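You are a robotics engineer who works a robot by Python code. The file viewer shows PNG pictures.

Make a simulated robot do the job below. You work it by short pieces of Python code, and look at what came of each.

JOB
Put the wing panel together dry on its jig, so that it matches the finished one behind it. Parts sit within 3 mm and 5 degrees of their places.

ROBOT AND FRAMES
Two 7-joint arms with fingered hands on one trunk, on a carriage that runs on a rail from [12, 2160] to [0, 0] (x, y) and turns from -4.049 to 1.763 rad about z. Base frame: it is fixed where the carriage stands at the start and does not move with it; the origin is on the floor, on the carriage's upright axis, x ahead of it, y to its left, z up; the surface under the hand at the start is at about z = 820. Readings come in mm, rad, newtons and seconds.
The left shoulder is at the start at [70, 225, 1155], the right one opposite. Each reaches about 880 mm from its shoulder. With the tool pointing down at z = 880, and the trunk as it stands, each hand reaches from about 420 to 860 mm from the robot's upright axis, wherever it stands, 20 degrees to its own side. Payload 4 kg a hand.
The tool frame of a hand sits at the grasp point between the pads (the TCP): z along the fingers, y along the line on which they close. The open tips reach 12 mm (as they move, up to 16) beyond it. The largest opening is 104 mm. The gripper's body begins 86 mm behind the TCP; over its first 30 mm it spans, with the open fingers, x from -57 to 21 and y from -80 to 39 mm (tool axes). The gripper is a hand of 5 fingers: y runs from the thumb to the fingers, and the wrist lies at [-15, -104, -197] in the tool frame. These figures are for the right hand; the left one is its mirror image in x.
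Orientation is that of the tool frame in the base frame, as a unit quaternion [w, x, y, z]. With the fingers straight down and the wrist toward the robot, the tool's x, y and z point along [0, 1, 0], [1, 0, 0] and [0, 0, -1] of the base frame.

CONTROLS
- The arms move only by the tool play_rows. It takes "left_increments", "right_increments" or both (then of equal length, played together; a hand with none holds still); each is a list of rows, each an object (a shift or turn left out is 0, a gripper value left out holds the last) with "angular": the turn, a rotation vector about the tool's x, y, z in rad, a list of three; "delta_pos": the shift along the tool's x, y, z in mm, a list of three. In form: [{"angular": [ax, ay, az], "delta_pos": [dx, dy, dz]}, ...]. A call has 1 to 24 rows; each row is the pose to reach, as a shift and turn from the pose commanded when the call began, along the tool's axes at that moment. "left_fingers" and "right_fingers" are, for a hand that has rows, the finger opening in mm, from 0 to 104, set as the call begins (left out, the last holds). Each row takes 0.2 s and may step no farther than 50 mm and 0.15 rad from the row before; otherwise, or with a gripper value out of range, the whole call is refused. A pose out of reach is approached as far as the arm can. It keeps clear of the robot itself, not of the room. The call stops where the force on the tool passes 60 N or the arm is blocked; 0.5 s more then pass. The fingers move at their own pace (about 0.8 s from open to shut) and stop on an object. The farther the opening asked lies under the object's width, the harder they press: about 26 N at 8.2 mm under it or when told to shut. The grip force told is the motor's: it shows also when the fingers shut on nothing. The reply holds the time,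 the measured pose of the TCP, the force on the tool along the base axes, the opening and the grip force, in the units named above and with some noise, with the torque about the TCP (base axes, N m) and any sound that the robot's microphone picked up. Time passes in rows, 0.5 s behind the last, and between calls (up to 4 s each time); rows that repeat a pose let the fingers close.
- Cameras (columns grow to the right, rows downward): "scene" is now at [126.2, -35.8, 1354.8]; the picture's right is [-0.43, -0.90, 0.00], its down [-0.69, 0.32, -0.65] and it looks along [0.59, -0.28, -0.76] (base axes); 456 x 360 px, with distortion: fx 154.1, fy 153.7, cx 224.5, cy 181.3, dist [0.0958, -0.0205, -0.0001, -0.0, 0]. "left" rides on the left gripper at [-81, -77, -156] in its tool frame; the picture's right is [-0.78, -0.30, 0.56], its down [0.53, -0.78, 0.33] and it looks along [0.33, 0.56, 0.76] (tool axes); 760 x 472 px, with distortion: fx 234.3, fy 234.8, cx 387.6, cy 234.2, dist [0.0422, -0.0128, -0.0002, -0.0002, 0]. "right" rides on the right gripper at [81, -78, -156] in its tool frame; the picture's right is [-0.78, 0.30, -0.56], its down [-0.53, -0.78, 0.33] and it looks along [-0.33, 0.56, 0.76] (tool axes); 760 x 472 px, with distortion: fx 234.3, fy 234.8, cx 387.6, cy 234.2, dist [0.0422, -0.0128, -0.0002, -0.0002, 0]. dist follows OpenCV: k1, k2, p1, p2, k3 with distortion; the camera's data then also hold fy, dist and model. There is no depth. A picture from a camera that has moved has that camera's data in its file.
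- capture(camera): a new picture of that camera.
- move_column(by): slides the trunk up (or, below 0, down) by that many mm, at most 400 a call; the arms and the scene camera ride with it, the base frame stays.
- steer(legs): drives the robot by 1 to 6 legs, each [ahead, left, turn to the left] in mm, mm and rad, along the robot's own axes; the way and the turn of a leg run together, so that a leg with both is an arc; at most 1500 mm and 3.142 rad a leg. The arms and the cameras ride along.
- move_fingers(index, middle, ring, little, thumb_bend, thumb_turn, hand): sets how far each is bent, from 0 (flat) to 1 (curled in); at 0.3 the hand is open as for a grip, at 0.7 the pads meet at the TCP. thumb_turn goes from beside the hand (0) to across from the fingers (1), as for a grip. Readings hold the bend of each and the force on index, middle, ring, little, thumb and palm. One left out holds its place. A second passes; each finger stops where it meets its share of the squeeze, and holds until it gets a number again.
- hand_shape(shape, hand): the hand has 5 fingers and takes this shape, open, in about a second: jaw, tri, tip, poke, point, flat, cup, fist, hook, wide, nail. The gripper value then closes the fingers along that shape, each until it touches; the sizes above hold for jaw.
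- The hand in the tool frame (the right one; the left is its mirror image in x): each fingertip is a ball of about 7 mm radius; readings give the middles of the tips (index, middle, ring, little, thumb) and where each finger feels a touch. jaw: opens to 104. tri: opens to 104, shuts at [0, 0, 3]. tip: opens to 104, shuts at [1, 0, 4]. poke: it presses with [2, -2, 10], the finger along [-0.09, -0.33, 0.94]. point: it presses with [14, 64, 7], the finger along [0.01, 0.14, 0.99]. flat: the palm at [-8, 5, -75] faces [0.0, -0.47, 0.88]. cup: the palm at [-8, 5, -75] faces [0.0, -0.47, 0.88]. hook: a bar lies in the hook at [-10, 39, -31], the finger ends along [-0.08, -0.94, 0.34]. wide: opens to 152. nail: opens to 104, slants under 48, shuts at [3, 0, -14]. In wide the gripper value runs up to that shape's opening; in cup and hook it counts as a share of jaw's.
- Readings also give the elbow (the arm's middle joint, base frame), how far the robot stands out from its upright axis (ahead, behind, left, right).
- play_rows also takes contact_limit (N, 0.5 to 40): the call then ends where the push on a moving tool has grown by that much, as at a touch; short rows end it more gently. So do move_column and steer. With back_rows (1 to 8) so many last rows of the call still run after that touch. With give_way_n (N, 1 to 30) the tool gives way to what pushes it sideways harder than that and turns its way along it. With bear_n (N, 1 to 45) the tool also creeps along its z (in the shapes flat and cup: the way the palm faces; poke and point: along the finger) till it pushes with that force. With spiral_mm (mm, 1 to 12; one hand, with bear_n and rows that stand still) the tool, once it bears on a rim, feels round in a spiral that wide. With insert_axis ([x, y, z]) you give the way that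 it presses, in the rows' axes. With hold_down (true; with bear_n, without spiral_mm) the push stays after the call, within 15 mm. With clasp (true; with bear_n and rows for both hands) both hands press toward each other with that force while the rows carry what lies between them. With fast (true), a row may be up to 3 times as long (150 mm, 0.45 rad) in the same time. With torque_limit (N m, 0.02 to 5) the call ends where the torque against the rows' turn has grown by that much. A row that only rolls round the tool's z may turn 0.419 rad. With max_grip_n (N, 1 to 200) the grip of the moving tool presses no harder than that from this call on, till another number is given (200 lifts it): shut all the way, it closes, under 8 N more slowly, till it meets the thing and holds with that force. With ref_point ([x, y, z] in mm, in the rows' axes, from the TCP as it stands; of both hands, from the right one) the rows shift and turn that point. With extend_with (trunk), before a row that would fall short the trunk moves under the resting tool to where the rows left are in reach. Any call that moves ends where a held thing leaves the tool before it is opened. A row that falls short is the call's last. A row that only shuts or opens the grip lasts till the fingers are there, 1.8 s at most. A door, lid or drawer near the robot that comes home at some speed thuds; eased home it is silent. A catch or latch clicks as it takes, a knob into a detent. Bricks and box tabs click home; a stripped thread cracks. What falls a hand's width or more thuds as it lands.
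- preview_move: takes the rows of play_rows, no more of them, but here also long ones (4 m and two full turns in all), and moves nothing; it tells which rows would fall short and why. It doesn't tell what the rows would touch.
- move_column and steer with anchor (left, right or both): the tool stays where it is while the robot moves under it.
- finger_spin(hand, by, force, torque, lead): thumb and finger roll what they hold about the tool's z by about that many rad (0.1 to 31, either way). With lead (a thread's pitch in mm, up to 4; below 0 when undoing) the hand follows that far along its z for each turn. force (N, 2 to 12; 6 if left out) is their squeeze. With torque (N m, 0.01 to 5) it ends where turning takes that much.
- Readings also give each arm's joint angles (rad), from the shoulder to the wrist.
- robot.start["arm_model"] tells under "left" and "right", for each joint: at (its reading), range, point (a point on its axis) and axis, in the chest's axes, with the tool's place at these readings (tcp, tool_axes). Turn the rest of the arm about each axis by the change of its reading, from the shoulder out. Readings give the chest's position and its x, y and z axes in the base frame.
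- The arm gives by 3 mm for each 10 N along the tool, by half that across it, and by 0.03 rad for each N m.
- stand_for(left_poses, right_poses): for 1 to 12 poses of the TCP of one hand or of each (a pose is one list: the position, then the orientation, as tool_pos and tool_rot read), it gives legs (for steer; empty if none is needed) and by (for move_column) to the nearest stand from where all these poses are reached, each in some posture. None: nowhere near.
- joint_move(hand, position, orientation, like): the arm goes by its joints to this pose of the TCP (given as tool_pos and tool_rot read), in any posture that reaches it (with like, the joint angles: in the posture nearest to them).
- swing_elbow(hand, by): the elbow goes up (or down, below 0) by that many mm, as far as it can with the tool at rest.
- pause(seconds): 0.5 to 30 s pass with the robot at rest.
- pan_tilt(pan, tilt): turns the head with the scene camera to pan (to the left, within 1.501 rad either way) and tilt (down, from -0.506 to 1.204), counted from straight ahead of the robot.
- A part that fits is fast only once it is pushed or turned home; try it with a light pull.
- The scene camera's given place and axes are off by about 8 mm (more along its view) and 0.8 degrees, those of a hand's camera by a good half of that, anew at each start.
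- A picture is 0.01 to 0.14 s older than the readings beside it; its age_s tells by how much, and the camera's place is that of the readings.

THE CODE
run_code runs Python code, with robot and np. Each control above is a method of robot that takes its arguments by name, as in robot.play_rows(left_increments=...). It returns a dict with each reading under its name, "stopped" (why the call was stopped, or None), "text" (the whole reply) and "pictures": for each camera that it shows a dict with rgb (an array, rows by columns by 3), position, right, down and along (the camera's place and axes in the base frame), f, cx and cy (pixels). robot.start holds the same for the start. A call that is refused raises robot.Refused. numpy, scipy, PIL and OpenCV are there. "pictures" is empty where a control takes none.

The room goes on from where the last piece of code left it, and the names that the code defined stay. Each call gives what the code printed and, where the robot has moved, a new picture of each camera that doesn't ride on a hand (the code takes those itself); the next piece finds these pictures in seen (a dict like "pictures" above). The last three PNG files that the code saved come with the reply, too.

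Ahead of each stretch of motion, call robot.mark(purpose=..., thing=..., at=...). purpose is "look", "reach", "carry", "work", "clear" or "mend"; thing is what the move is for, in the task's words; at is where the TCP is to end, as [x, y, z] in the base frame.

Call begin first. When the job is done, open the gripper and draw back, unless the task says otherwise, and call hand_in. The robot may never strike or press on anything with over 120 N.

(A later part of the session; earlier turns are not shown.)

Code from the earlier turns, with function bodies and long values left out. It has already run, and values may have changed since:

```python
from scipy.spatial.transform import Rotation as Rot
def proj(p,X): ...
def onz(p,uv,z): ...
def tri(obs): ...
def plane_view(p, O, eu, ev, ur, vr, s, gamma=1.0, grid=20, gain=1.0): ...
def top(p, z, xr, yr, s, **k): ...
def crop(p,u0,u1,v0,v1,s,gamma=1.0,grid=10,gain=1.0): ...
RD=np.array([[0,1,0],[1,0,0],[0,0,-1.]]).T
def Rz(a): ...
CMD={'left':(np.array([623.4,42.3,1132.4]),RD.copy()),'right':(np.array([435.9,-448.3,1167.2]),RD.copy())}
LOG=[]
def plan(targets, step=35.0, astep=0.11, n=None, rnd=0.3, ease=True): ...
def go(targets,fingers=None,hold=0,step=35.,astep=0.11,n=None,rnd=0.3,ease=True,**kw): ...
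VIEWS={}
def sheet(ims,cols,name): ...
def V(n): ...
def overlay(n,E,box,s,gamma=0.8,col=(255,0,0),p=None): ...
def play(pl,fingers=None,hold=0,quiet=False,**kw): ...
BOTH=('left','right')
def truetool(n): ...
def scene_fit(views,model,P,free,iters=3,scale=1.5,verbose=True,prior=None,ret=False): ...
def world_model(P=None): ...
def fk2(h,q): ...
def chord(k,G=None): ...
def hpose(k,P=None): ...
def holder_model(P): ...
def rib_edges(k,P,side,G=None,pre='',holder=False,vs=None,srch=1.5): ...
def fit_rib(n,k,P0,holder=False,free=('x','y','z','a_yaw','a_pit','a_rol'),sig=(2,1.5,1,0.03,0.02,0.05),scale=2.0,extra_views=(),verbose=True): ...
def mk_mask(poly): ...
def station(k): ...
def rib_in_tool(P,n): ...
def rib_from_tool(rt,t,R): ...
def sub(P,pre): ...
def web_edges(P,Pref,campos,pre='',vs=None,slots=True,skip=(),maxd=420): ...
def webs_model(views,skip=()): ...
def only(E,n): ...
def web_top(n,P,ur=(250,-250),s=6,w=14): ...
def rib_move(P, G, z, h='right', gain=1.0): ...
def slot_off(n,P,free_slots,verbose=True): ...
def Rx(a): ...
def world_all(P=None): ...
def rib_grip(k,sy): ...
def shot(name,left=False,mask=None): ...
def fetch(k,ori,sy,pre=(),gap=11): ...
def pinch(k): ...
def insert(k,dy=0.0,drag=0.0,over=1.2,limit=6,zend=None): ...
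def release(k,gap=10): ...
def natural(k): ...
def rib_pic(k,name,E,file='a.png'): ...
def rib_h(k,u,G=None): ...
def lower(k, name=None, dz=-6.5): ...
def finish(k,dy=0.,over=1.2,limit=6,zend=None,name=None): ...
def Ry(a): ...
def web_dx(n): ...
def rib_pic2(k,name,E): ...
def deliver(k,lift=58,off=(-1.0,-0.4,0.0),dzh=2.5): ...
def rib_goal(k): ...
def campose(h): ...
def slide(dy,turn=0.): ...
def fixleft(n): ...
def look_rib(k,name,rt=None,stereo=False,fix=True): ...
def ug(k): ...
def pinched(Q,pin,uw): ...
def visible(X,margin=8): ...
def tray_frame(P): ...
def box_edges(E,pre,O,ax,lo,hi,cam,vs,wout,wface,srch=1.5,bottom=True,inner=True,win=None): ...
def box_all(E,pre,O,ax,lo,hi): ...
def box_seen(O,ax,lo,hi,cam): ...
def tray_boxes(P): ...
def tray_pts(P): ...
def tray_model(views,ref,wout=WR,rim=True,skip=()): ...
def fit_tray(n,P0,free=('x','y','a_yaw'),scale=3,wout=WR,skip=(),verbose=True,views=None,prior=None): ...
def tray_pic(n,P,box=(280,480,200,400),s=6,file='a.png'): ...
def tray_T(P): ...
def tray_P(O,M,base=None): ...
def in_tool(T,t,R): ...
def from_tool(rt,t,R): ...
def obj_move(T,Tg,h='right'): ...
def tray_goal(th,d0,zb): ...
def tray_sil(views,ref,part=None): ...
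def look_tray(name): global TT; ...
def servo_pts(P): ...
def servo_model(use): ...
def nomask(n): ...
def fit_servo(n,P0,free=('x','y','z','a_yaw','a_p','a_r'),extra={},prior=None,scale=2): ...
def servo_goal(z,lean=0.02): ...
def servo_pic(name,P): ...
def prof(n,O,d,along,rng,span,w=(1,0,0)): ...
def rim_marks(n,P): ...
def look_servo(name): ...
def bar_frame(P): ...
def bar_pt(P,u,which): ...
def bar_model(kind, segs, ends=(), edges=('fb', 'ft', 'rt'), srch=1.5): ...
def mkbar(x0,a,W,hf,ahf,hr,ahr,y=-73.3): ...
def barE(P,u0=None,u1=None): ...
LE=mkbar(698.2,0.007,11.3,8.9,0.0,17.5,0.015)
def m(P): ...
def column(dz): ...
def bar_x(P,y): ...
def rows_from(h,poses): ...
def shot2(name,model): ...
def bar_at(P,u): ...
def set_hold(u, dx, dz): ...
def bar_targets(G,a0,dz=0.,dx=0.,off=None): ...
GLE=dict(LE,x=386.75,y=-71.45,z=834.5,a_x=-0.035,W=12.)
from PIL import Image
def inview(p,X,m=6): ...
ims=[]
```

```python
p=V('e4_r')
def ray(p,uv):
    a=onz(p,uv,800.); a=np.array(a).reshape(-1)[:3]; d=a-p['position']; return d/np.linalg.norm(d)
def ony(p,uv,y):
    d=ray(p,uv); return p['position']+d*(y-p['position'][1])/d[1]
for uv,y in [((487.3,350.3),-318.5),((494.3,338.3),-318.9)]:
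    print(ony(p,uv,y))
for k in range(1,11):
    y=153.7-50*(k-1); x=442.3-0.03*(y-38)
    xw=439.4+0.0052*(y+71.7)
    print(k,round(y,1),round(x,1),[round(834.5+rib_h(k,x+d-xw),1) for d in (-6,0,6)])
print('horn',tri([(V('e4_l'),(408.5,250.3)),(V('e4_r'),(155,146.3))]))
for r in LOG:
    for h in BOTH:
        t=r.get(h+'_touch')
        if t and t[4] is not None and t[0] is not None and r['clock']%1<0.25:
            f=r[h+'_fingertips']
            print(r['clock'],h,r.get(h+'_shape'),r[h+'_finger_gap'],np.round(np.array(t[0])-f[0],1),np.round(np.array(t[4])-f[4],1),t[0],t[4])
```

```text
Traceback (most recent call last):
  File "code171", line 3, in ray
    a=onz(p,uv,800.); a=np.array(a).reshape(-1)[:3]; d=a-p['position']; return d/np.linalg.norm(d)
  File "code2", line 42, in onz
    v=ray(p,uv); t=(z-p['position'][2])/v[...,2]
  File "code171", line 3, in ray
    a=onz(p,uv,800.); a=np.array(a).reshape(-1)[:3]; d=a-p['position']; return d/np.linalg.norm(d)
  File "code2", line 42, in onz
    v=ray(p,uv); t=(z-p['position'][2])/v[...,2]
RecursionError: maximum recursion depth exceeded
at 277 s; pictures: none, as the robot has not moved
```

```python
import cv2
def ray(p,uv):
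    uv=np.array(uv,float); sh=uv.shape[:-1]
    K=np.array([[p['f'],0,p['cx']],[0,p.get('fy',p['f']),p['cy']],[0,0,1.]])
    q=cv2.undistortPointsIter(uv.reshape(-1,1,2),K,np.array(p['dist'],float),None,None,(cv2.TERM_CRITERIA_COUNT|cv2.TERM_CRITERIA_EPS,60,1e-10)).reshape(-1,2)
    v=q[:,:1]*np.array(p['right'])+q[:,1:]*np.array(p['down'])+np.array(p['along'])
    v/=np.linalg.norm(v,axis=1,keepdims=True)
    return v.reshape(sh+(3,))
p=V('e4_r')
for uv in [(487.3,350.3),(20,100),(700,30)]:
    print(uv,proj(p,np.array([onz(p,uv,850.)])))
def ony(p,uv,y):
    d=ray(p,uv); return p['position']+d*(y-p['position'][1])/d[1]
for uv,y in [((487.3,350.3),-318.5),((494.3,338.3),-318.9)]:
    print(ony(p,uv,y))
for k in range(1,11):
    y=153.7-50*(k-1); x=442.3-0.03*(y-38)
    xw=439.4+0.0052*(y+71.7)
    print(k,round(y,1),round(x,1),[round(834.5+rib_h(k,x+d-xw),1) for d in (-6,0,6)])
print('horn',tri([(V('e4_l'),(408.5,250.3)),(V('e4_r'),(155,146.3))]))
for r in LOG:
    for h in BOTH:
        t=r.get(h+'_touch')
        if t and t[4] is not None and t[0] is not None and r['clock']%1<0.25:
            f=r[h+'_fingertips']
            print(r['clock'],h,r.get(h+'_shape'),r[h+'_finger_gap'],np.round(np.array(t[0])-f[0],1),np.round(np.array(t[4])-f[4],1),t[0],t[4])
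```

```text
(487.3, 350.3) [[487.3 350.3]]
(20, 100) [[ 20. 100.]]
(700, 30) [[-1.61229147e+12 -7.38317012e+11]]
[ 445.67188082 -318.5         863.17133215]
[ 456.9481694  -318.9         870.99160563]
1 153.7 438.8 [np.float64(865.9), np.float64(866.1), np.float64(866.3)]
2 103.7 440.3 [np.float64(864.8), np.float64(865.0), np.float64(865.2)]
3 53.7 441.8 [np.float64(863.6), np.float64(863.8), np.float64(864.0)]
4 3.7 443.3 [np.float64(862.5), np.float64(862.7), np.float64(862.8)]
5 -46.3 444.8 [np.float64(861.4), np.float64(861.6), np.float64(861.6)]
6 -96.3 446.3 [np.float64(860.3), np.float64(860.4), np.float64(860.3)]
7 -146.3 447.8 [np.float64(859.2), np.float64(859.2), np.float64(859.1)]
8 -196.3 449.3 [np.float64(858.0), np.float64(858.0), np.float64(857.9)]
9 -246.3 450.8 [np.float64(856.9), np.float64(856.8), np.float64(856.6)]
10 -296.3 452.3 [np.float64(855.7), np.float64(855.6), np.float64(855.0)]
horn (array([471.98306282,  21.05966373, 866.03623002]), [array([0.05, 0.11]), array([ 0.09, -0.13])])
45.1 left tip 2.6 [-1.  -5.8  0.8] [-0.3  5.3 -0.1] [-1.1, 1.0, 4.4] [-0.2, -1.4, 2.0]
45.1 right tip 0.2 [ 0.3 -4.  -0.1] [ 0.2  5.8 -0.6] [0.9, 3.3, 4.6] [-0.4, 0.0, 1.9]
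64.0 right tri 1.9 [ 0.5 -4.4 -1.6] [0.1 6.3 1. ] [8.9, 2.1, 2.5] [-0.1, -0.6, 2.8]
71.1 right tri 1.0 [ 0.9 -4.8 -1.7] [-0.2  5.6  0.9] [9.3, 1.7, 2.4] [-0.4, -1.3, 2.7]
118.2 right tri 0.0 [ 0.4 -5.  -0.4] [-0.4  5.3  0.3] [8.1, 0.1, 3.5] [-1.2, -3.2, 2.5]
124.2 right tri 0.0 [ 0.4 -4.2 -0.8] [0.  5.6 1.4] [9.2, 1.6, 3.3] [0.0, -2.9, 4.5]
141.2 right tri 0.0 [-0.3 -5.1 -0.3] [ 0.4  5.6 -0.9] [8.6, 0.9, 4.8] [0.3, -2.5, 2.1]
150.1 right tri 0.0 [ 0.1 -4.5 -1.8] [0.6 5.7 0.9] [8.9, 0.0, 3.4] [0.2, -1.7, 3.3]
175.0 right tri 0.6 [ 0.4 -4.9 -1.5] [1.1 5.5 0.7] [9.5, 0.6, 2.4] [0.7, -2.6, 2.5]
201.0 right tri 0.0 [ 0.2 -4.6 -0.2] [0.1 5.1 0.4] [9.1, 1.4, 3.1] [-0.1, -2.4, 3.1]
217.1 right tip 1.4 [ 0.3 -4.7 -1. ] [0.  5.1 1.9] [2.1, 1.1, 2.8] [1.1, -1.6, 3.3]
245.1 right tip 10.6 [ 0.3 -4.3 -0.9] [-0.1  6.3 -0.2] [1.4, 5.1, 4.0] [-0.1, -7.2, 1.8]
254.1 right tip 9.3 [ 0.5 -4.3 -1.1] [ 1.2  6.1 -0.2] [1.6, 5.1, 3.8] [0.6, -6.8, 2.8]
255.1 right tip 10.4 [-0.4 -4.  -0.7] [-0.6  5.8  0.6] [0.7, 5.4, 4.2] [-0.9, -6.9, 2.4]
273.1 left tip 9.9 [ 0.2 -5.5  0.5] [-0.2  4.4  1.9] [-0.7, 6.0, 3.9] [-0.4, -6.3, 4.4]
273.1 right tip 9.8 [ 0.5 -4.8  0.1] [0.  4.9 2.3] [1.4, 4.3, 4.4] [0.0, -7.1, 4.2]
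at 277 s; pictures: none, as the robot has not moved
```

```python
def RH(h,yaw,pitch=0.2): return Rz(yaw)@Rx(-pitch if h=='left' else pitch)@RD
tt={h:truetool('e4_'+h[0]) for h in BOTH}
print(tt)
for h in BOTH:
    CMD[h]=(np.array(tt[h][0],float),np.array(tt[h][1],float))
    print(h,Rot.from_matrix(RH(h,0.032)@CMD[h][1].T).as_rotvec())
T={'left':[(np.array([442.5,38.3,877.5]),RH('left',0.032))],'right':[(np.array([449.5,-170.,892.]),RH('right',0.032))]}
pl=plan(T,step=4.0)
print(type(pl), {k:len(v) for k,v in pl.items()} if isinstance(pl,dict) else len(pl))
c=plan.__code__; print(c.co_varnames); c=play.__code__; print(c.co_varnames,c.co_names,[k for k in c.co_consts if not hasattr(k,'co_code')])
```

```text
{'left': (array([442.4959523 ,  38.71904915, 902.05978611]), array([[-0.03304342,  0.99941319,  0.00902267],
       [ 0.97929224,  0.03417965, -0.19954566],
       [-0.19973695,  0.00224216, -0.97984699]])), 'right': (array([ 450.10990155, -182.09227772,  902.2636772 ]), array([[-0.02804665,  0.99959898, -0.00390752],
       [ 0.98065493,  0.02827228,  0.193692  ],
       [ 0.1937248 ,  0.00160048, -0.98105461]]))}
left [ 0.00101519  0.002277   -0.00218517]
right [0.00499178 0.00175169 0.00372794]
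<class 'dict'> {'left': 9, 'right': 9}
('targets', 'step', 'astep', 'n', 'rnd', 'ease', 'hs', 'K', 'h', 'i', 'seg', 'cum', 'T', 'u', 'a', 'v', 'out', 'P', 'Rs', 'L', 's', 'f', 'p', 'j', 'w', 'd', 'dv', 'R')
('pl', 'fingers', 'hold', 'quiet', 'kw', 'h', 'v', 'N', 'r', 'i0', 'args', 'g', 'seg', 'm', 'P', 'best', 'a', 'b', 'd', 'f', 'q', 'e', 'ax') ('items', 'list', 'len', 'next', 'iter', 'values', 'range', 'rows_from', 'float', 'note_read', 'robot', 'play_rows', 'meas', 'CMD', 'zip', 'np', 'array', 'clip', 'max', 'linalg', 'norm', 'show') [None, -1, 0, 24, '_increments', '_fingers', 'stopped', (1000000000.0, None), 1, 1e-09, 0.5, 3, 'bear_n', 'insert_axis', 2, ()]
at 277 s; pictures: none, as the robot has not moved
```

```python
robot.mark(purpose='mend',thing='leading edge',at=[442.5,38.3,877.5])
r=play(pl,fingers={'right':22},contact_limit=3)
for h in BOTH: print(h,r[h+'_fingertips'][0],r[h+'_fingertips'][4],r.get(h+'_touch'),r[h+'_finger forces'])
shot2('e5',world_model)
def views2(name,bl=(240,760,90,360),br=(0,520,60,380),E=None,s=3):
    if E is None:
        crop(V(name+'_l'),*bl,s,gamma=0.8,grid=20).save('a.png'); crop(V(name+'_r'),*br,s,gamma=0.8,grid=20).save('b.png')
    else:
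        overlay(name+'_l',E,bl,s).save('a.png'); overlay(name+'_r',E,br,s).save('b.png')
views2('e5')
```

```text
t 279.4 stopped: None
  left [442.5, 38.1, 878.6] cmd [442.5  38.3 877.5] rot [-0.007 -0.005  0.001] F [-0.3, 0.1, 2.6] T [0.02, 0.0, 0.02] gap 11.1 grip 7.1 ff [5.9, 0.0, 0.1, 0.0, 6.1, 0.0]
  right [449.0, -169.3, 894.8] cmd [ 449.5 -170.   892. ] rot [-0.002 -0.003 -0.005] F [-0.1, 0.2, 0.0] T [0.01, -0.01, -0.02] gap 20.4 grip 0.0 ff [0.0, 0.0, 0.1, 0.1, 0.0, 0.0]
  * left_touch [[0.2, 6.8, 3.7], None, None, None, [-1.4, -3.8, 3.3]]
left [-0.9, 10.0, 2.8] [-0.8, -8.6, 2.3] [[0.2, 6.8, 3.7], None, None, None, [-1.4, -3.8, 3.3]] [5.9, 0.0, 0.1, 0.0, 6.1, 0.0]
right [0.3, 17.9, 3.8] [0.2, -19.1, 3.2] None [0.0, 0.0, 0.1, 0.1, 0.0, 0.0]
e5 left cam in tool [ -81.2  -77.9 -157.4] cam-cmd [ -80.5  -78.8 -158.6] [0.6685 0.6828 2.5078]
e5 right cam in tool [  79.7  -78.9 -155. ] cam-cmd [  81.6  -79.6 -157.2] [ 0.6796 -0.6768 -2.5079]
e5_l dv [ 0.3  0.7 -0. ] [ 2.4  0.5 -0.3] tool [441.95  38.55 879.92] -cmd [-0.55  0.25  2.42] [-0.0034 -0.0066  0.0013] edges 27 med 0.17
e5_r dv [-0.1 -1.6 -0.7] [3.1 1.4 0. ] tool [ 448.89 -169.89  894.81] -cmd [-0.61  0.11  2.81] [-0.0029 -0.0026 -0.0046] edges 29 med 0.17
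at 279 s; pictures: scene, a.png, b.png
```

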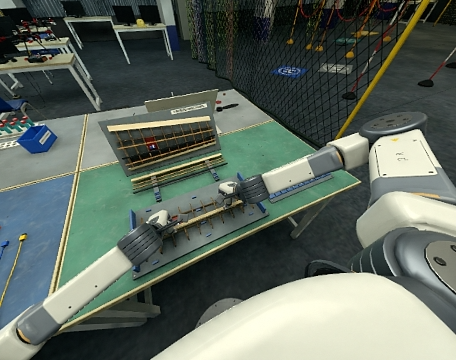

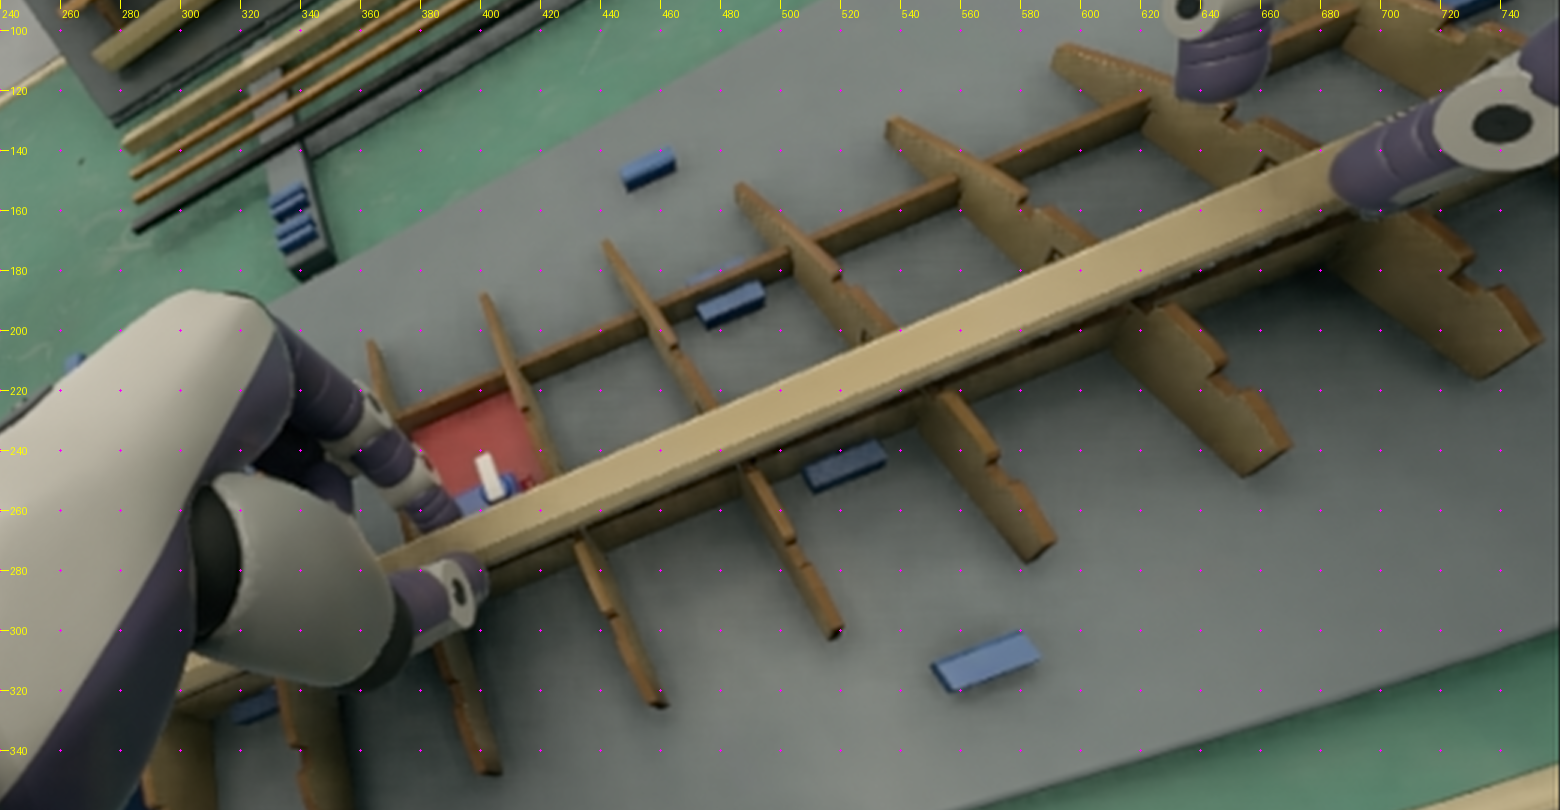

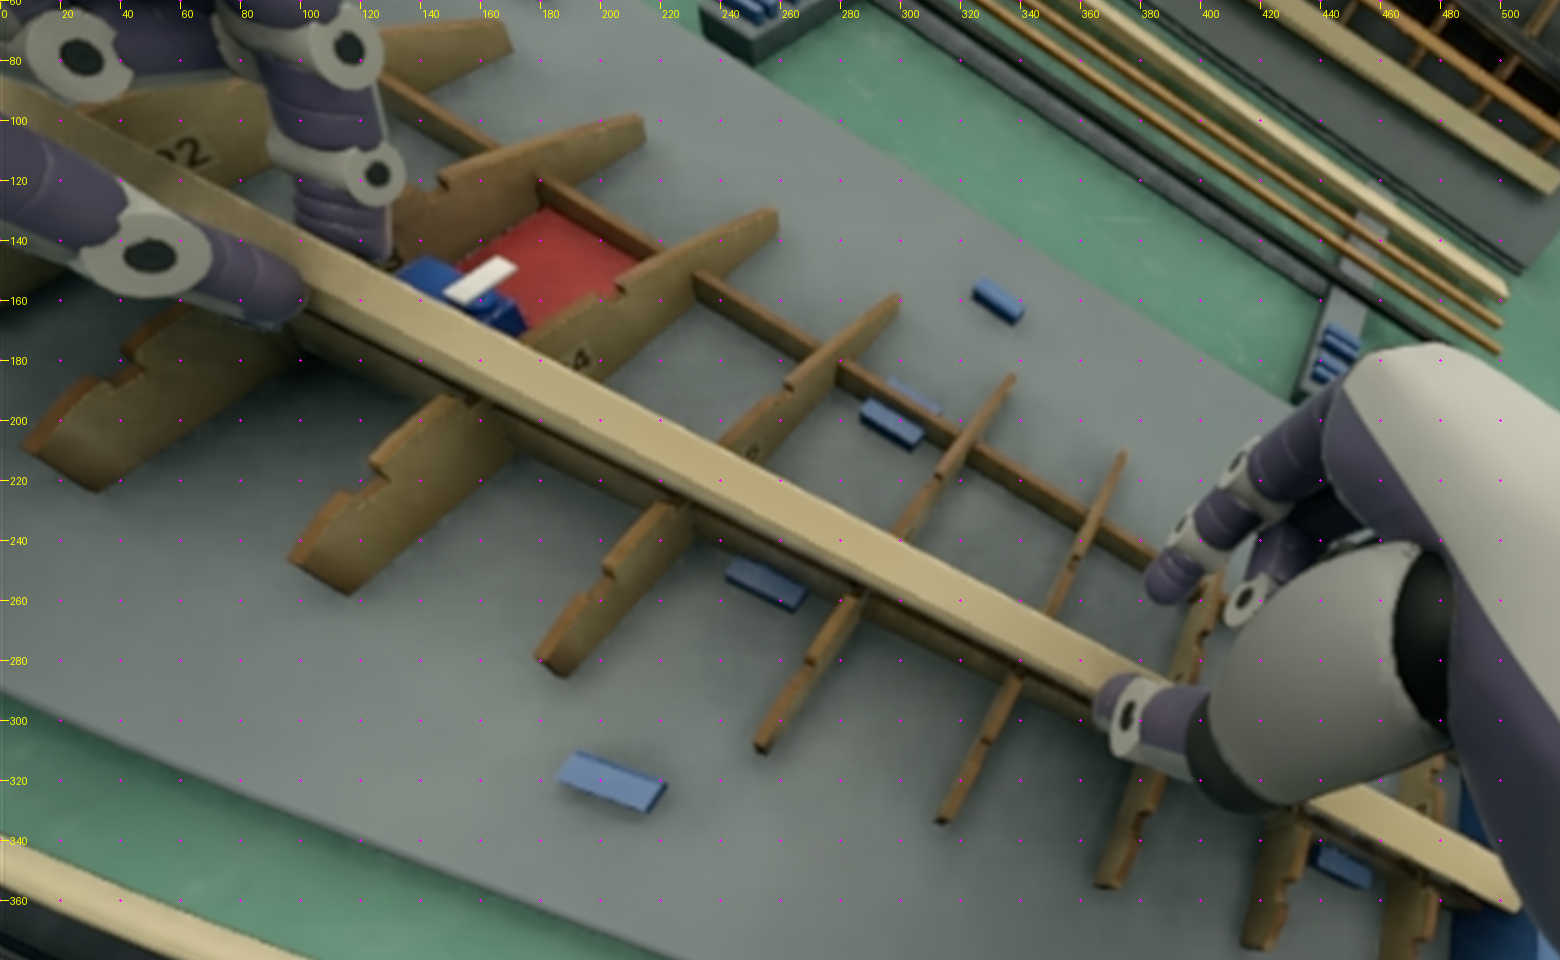

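```python
G1=dict(GLE); G1.update(x=444.5,y=-71.7,z=861.0,a_x=-0.02,a_z=0.0228,hf=8.5)
segs={'e5_l':[(-85,0),(0,90)],'e5_r':[(-80,0),(0,85),(-235,-205)]}
scene_fit(['e5_l','e5_r'],bar_model('le',segs,ends=(),edges=('rt',),srch=2.5),G1,['x','a_x'])
views2('e5',E=barE(G1))
print(bar_at(G1,110),bar_at(G1,-100),bar_at(G1,-245))
crop(V('e5_r'),420,530,310,390,9,gamma=0.6).save('c.png')
```

```text
{'x': (441.54, 0.04), 'a_x': (-0.0066, 0.0006)}
[440.81413505  38.2690411  863.50729414] [ 442.19539377 -171.67185554  858.72064169] [ 443.14912003 -316.63104608  855.41557215]
at 279 s; pictures: a.png, b.png, c.png
```

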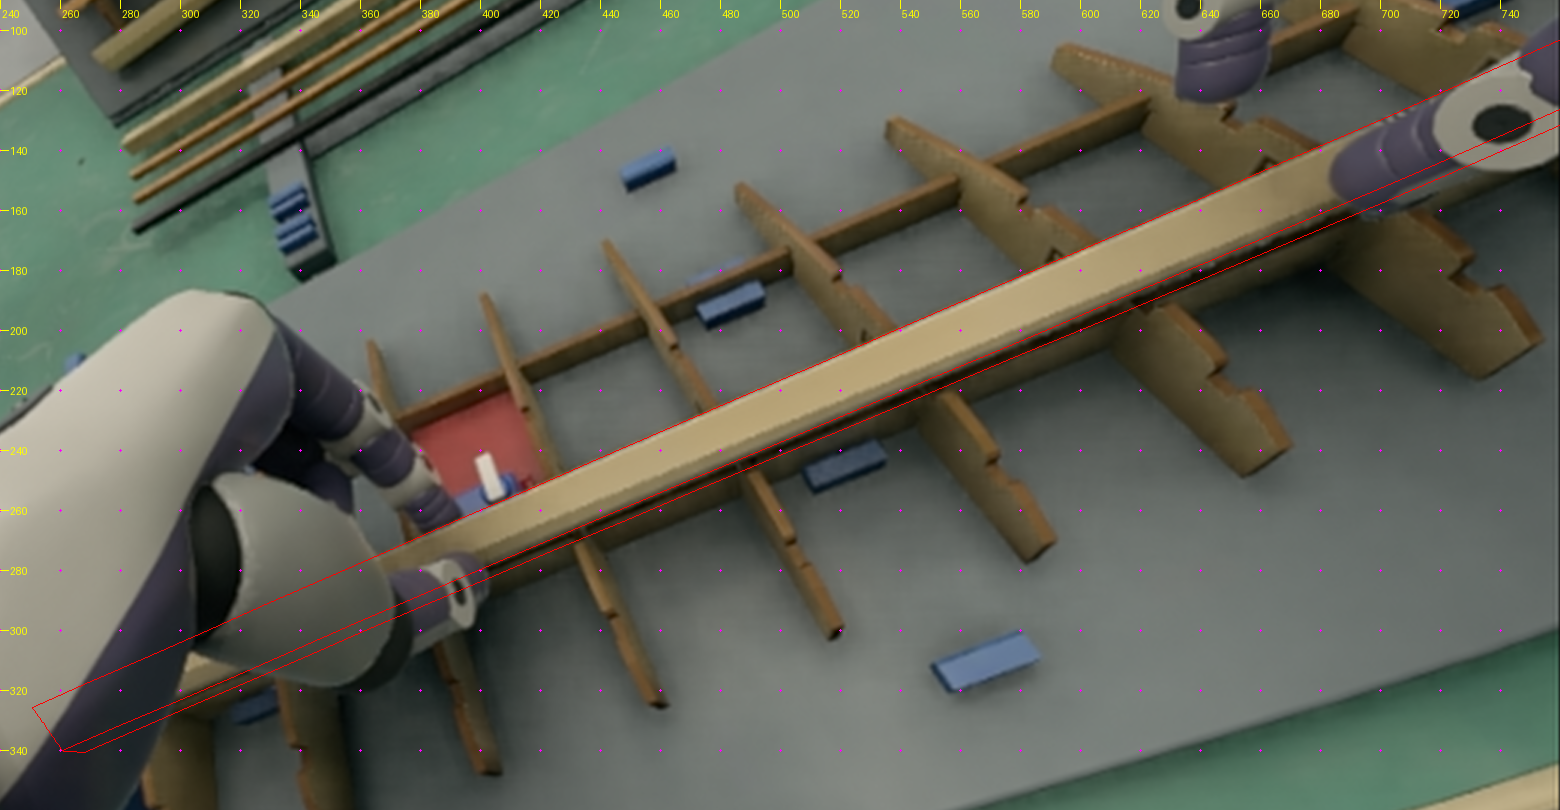

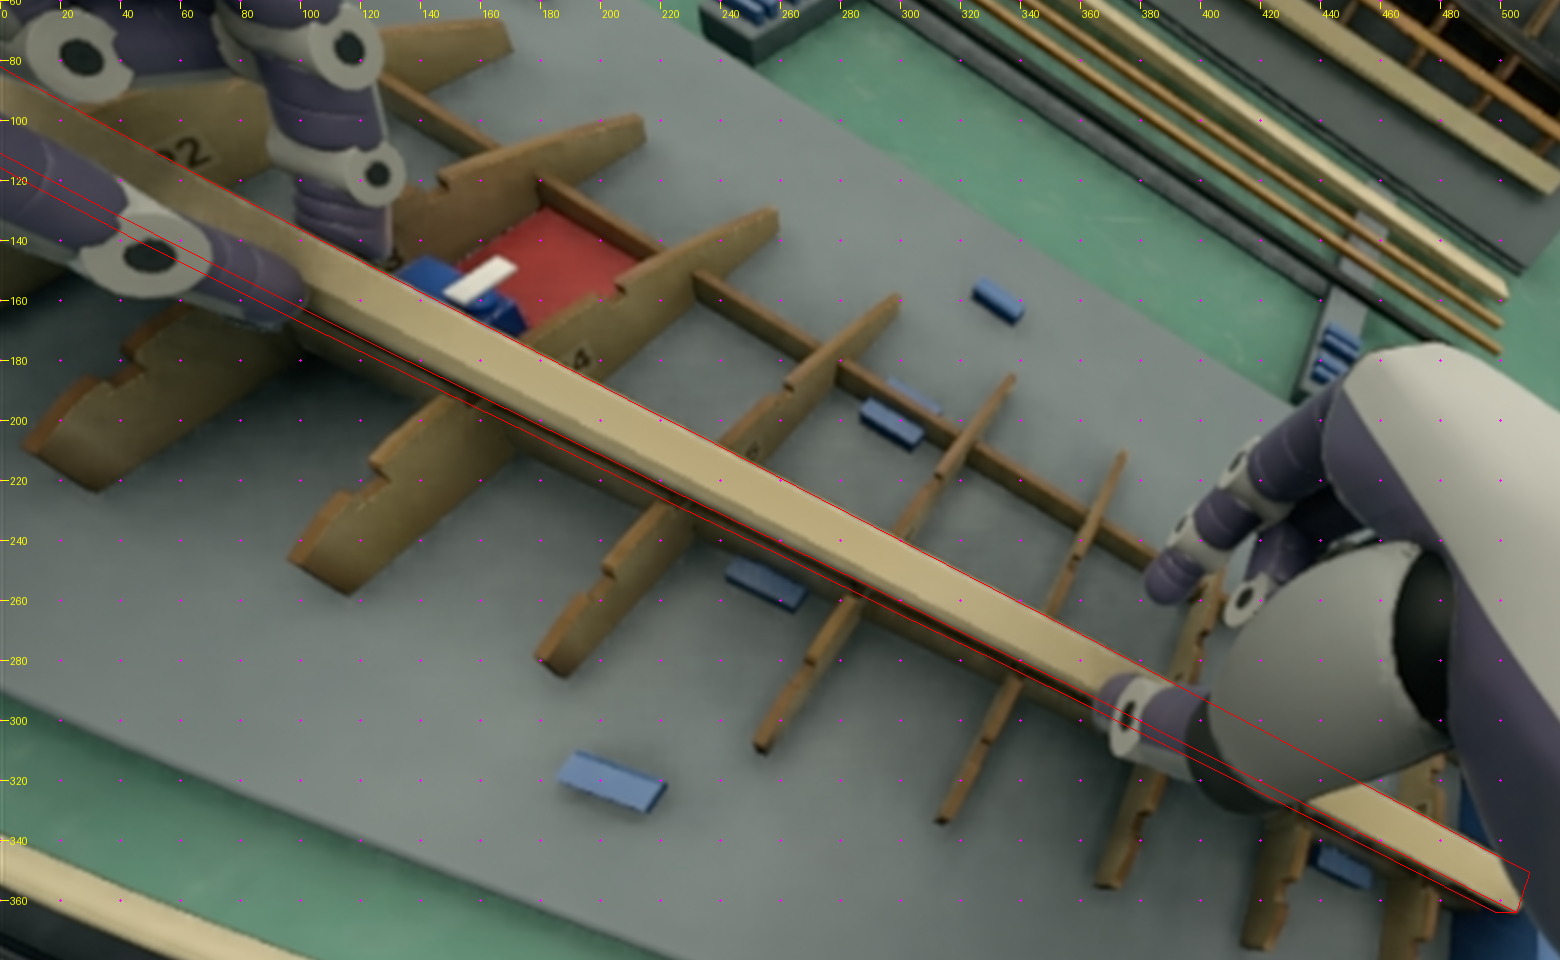

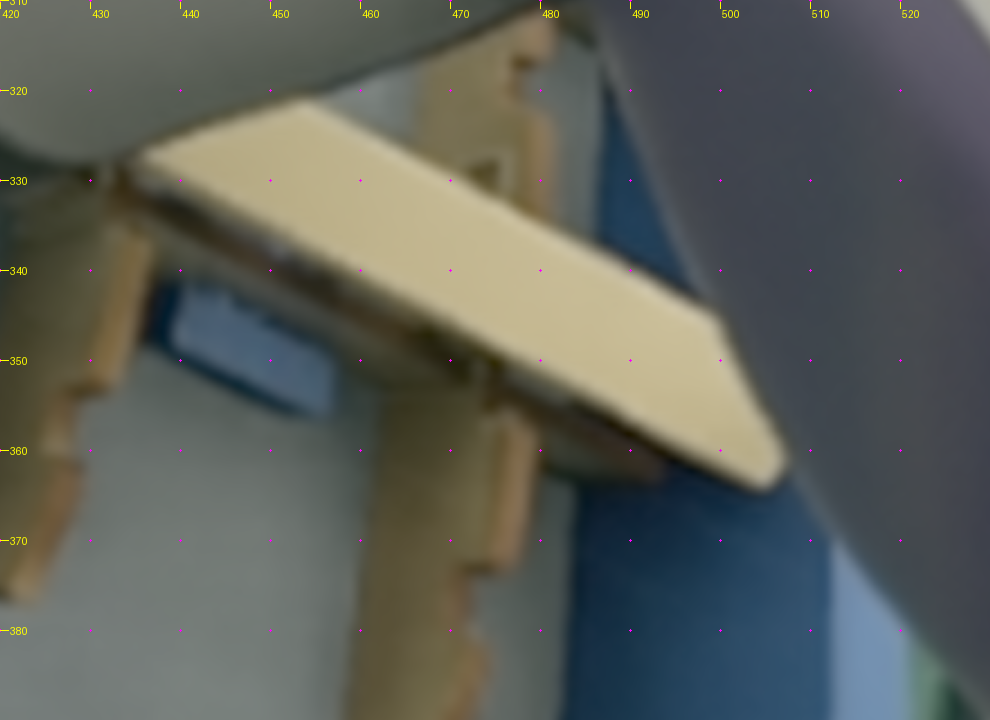

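```python
p=V('e5_r')
for y in (-319.5,-320.5,-321.5): print(ony(p,(505.3,364.6),y))
print('rack tip ft',ony(V('e0_r'),proj(V('e0_r'),np.array([[691,-322.05,843.8]]))[0],-322.05))
# cross profiles: angle about camera in the x-z plane, for rack views and the present view
from scipy.ndimage import map_coordinates
def xprof(n,P,u0,u1,zrel=8.0,xr=(-16,16)):
    p=V(n); xs=np.arange(xr[0],xr[1],0.1); us=np.linspace(u0,u1,60)
    C=np.array([bar_at(P,u) for u in us])
    X=C[:,None,:]+np.stack([xs,0*xs,0*xs+zrel],1)[None]
    uv=proj(p,X.reshape(-1,3))
    im=p['rgb'].astype(float)
    v=np.stack([map_coordinates(im[...,c],[uv[:,1],uv[:,0]],order=3) for c in range(3)],1).reshape(len(us),len(xs),3)
    c=C.mean(0); ang=np.degrees(np.arctan2(c[0]-p['position'][0],p['position'][2]-c[2]-zrel))
    return xs,np.median(v,0),ang
from PIL import ImageDraw
def plotp(L,name):
    im=Image.new('RGB',(1300,260*len(L)),'white'); d=ImageDraw.Draw(im)
    for i,(t,(xs,v,ang)) in enumerate(L):
        y0=260*i+250
        for x in range(int(xs[0]),int(xs[-1])+1):
            X=(x-xs[0])*40; d.line([(X,y0-240),(X,y0)],fill=(220,220,220) if x%5 else (150,150,150)); d.text((X+2,y0-12),str(x),fill='black')
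        for c,col in enumerate(['red','green','blue']): d.line([((x-xs[0])*40,y0-vv) for x,vv in zip(xs,v[:,c])],fill=col,width=2)
        d.text((5,y0-240),t+' ang %.1f'%ang,fill='black')
    im.save(name)
plotp([('rack l u60..90',xprof('e2_l',LE,60,90)),('now l',xprof('e5_l',G1,60,90)),('rack r u-85..-55',xprof('e2_r',LE,-85,-55)),('now r',xprof('e5_r',G1,-80,-55))],'a.png')
```

```text
[ 436.51268133 -319.5         864.71211789]
[ 436.86401264 -320.5         863.71597476]
[ 437.21534396 -321.5         862.71983163]
rack tip ft [ 691.   -322.05  843.8 ]
at 279 s; pictures: a.png
```

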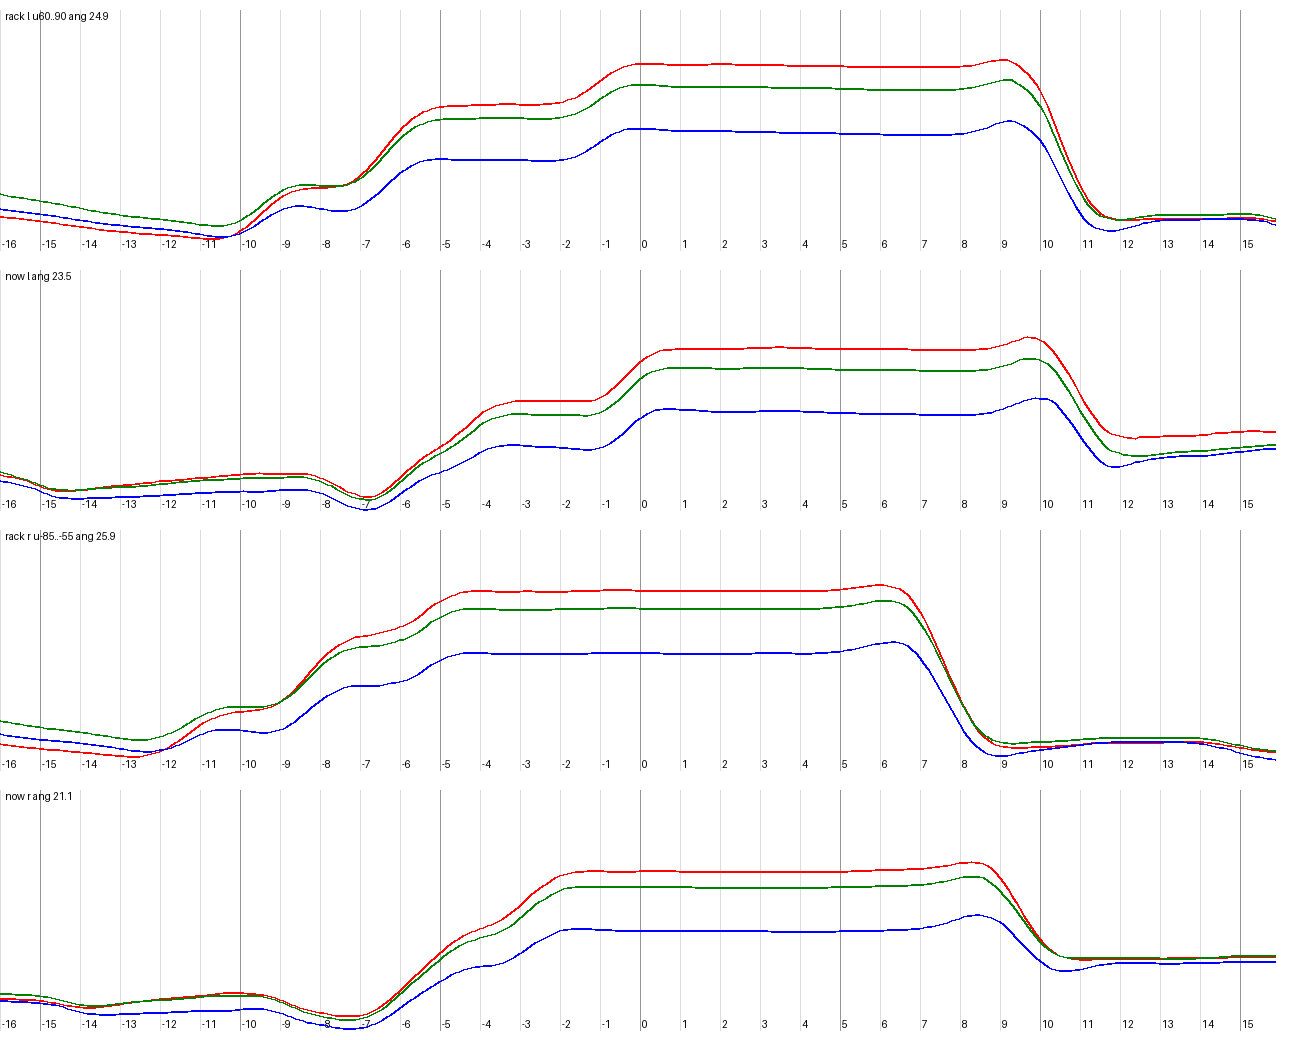

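```python
for n,uvs in [('e5_r',[(147.7,157),(154,161.7),(165.7,145.3),(172.3,149.5)]),('e5_l',[(402.5,257),(408.3,255),(398,242.7),(403.5,240.7)])]:
    print(n,[np.round(onz(V(n),uv,866.),1) for uv in uvs])
top(V('e5_r'),866,(430,490),(0,55),12,grid=5).save('a.png')
```

```text
e5_r [array([456.6,  24. , 866. ]), array([455.6,  18.7, 866. ]), array([472.3,  24. , 866. ]), array([471.8,  18.6, 866. ])]
e5_l [array([456.5,  24.5, 866. ]), array([455.9,  18.9, 866. ]), array([472.1,  24.1, 866. ]), array([471.6,  18.5, 866. ])]
at 279 s; pictures: a.png
```

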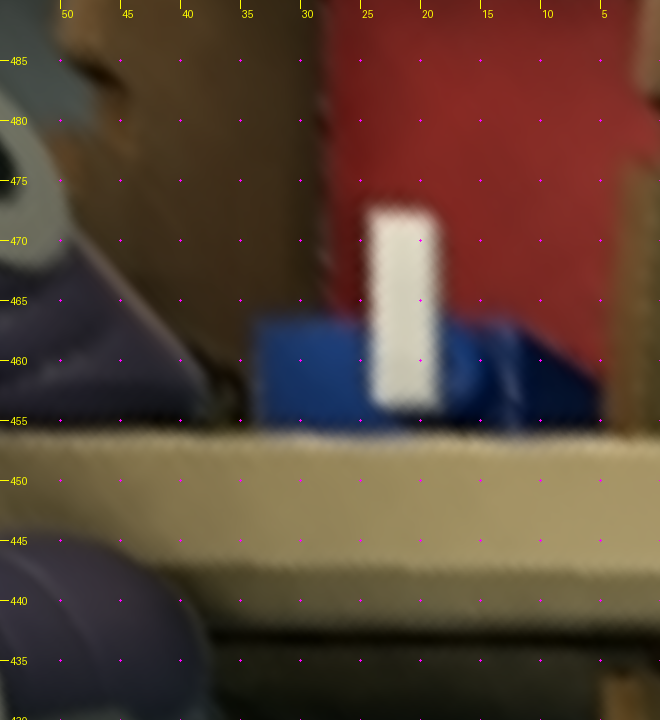

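```python
robot.mark(purpose='mend',thing='leading edge',at=[447.5,38.3,878.5])
r=go({'left':[(np.array([447.5,38.3,878.5]),RH('left',0.025))]},n=3,contact_limit=5)
print(r['left_fingertips'][0],r['left_fingertips'][4])
shot2('e6',world_model)
G1.update(x=445,a_x=0.0)
segs={'e6_l':[(-85,0),(0,90)],'e6_r':[(-80,0),(0,85),(-235,-205)]}
scene_fit(['e6_l','e6_r'],bar_model('le',segs,ends=(),edges=('rt',),srch=2.5),G1,['x','a_x'])
plotp([('rack l u60..90',xprof('e2_l',LE,60,90)),('now l',xprof('e6_l',G1,60,90)),('now r',xprof('e6_r',G1,-80,-55))],'c.png')
views2('e6',E=barE(G1))
```

```text
t 280.5 stopped: None
  left [445.0, 37.6, 880.7] cmd [447.5  38.3 878.5] rot [-0.004 -0.003  0.001] F [-0.9, -0.2, 1.5] T [0.04, 0.05, 0.01] gap 11.3 grip 7.4 ff [4.9, 0.0, 0.0, 0.1, 6.4, 0.1]
  * left_touch [[-0.8, 5.4, 4.2], None, None, None, [0.0, -5.0, 3.9]]
[-0.9, 10.0, 2.8] [0.0, -9.9, 2.1]
e6 left cam in tool [ -79.6  -76.6 -155.8] cam-cmd [ -80.   -79.6 -158. ] [0.6686 0.6778 2.5095]
e6 right cam in tool [  79.8  -79.  -155.1] cam-cmd [  81.8  -79.7 -157.3] [ 0.6795 -0.6768 -2.5076]
e6_l dv [ 1.2 -1.1 -0.4] [ 2.4  2.1 -2.6] tool [446.43  37.74 880.87] -cmd [-1.07 -0.56  2.37] [-0.0005 -0.0031  0.0009] edges 32 med 0.3
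e6_r dv [-0.4 -1.5 -0.5] [2.7 0.2 0.6] tool [ 448.84 -169.79  894.74] -cmd [-0.66  0.21  2.74] [-0.0041 -0.0034 -0.0043] edges 30 med 0.18
{'x': (442.48, 0.04), 'a_x': (0.0233, 0.0005)}
at 281 s; pictures: scene, c.png, a.png, b.png
```

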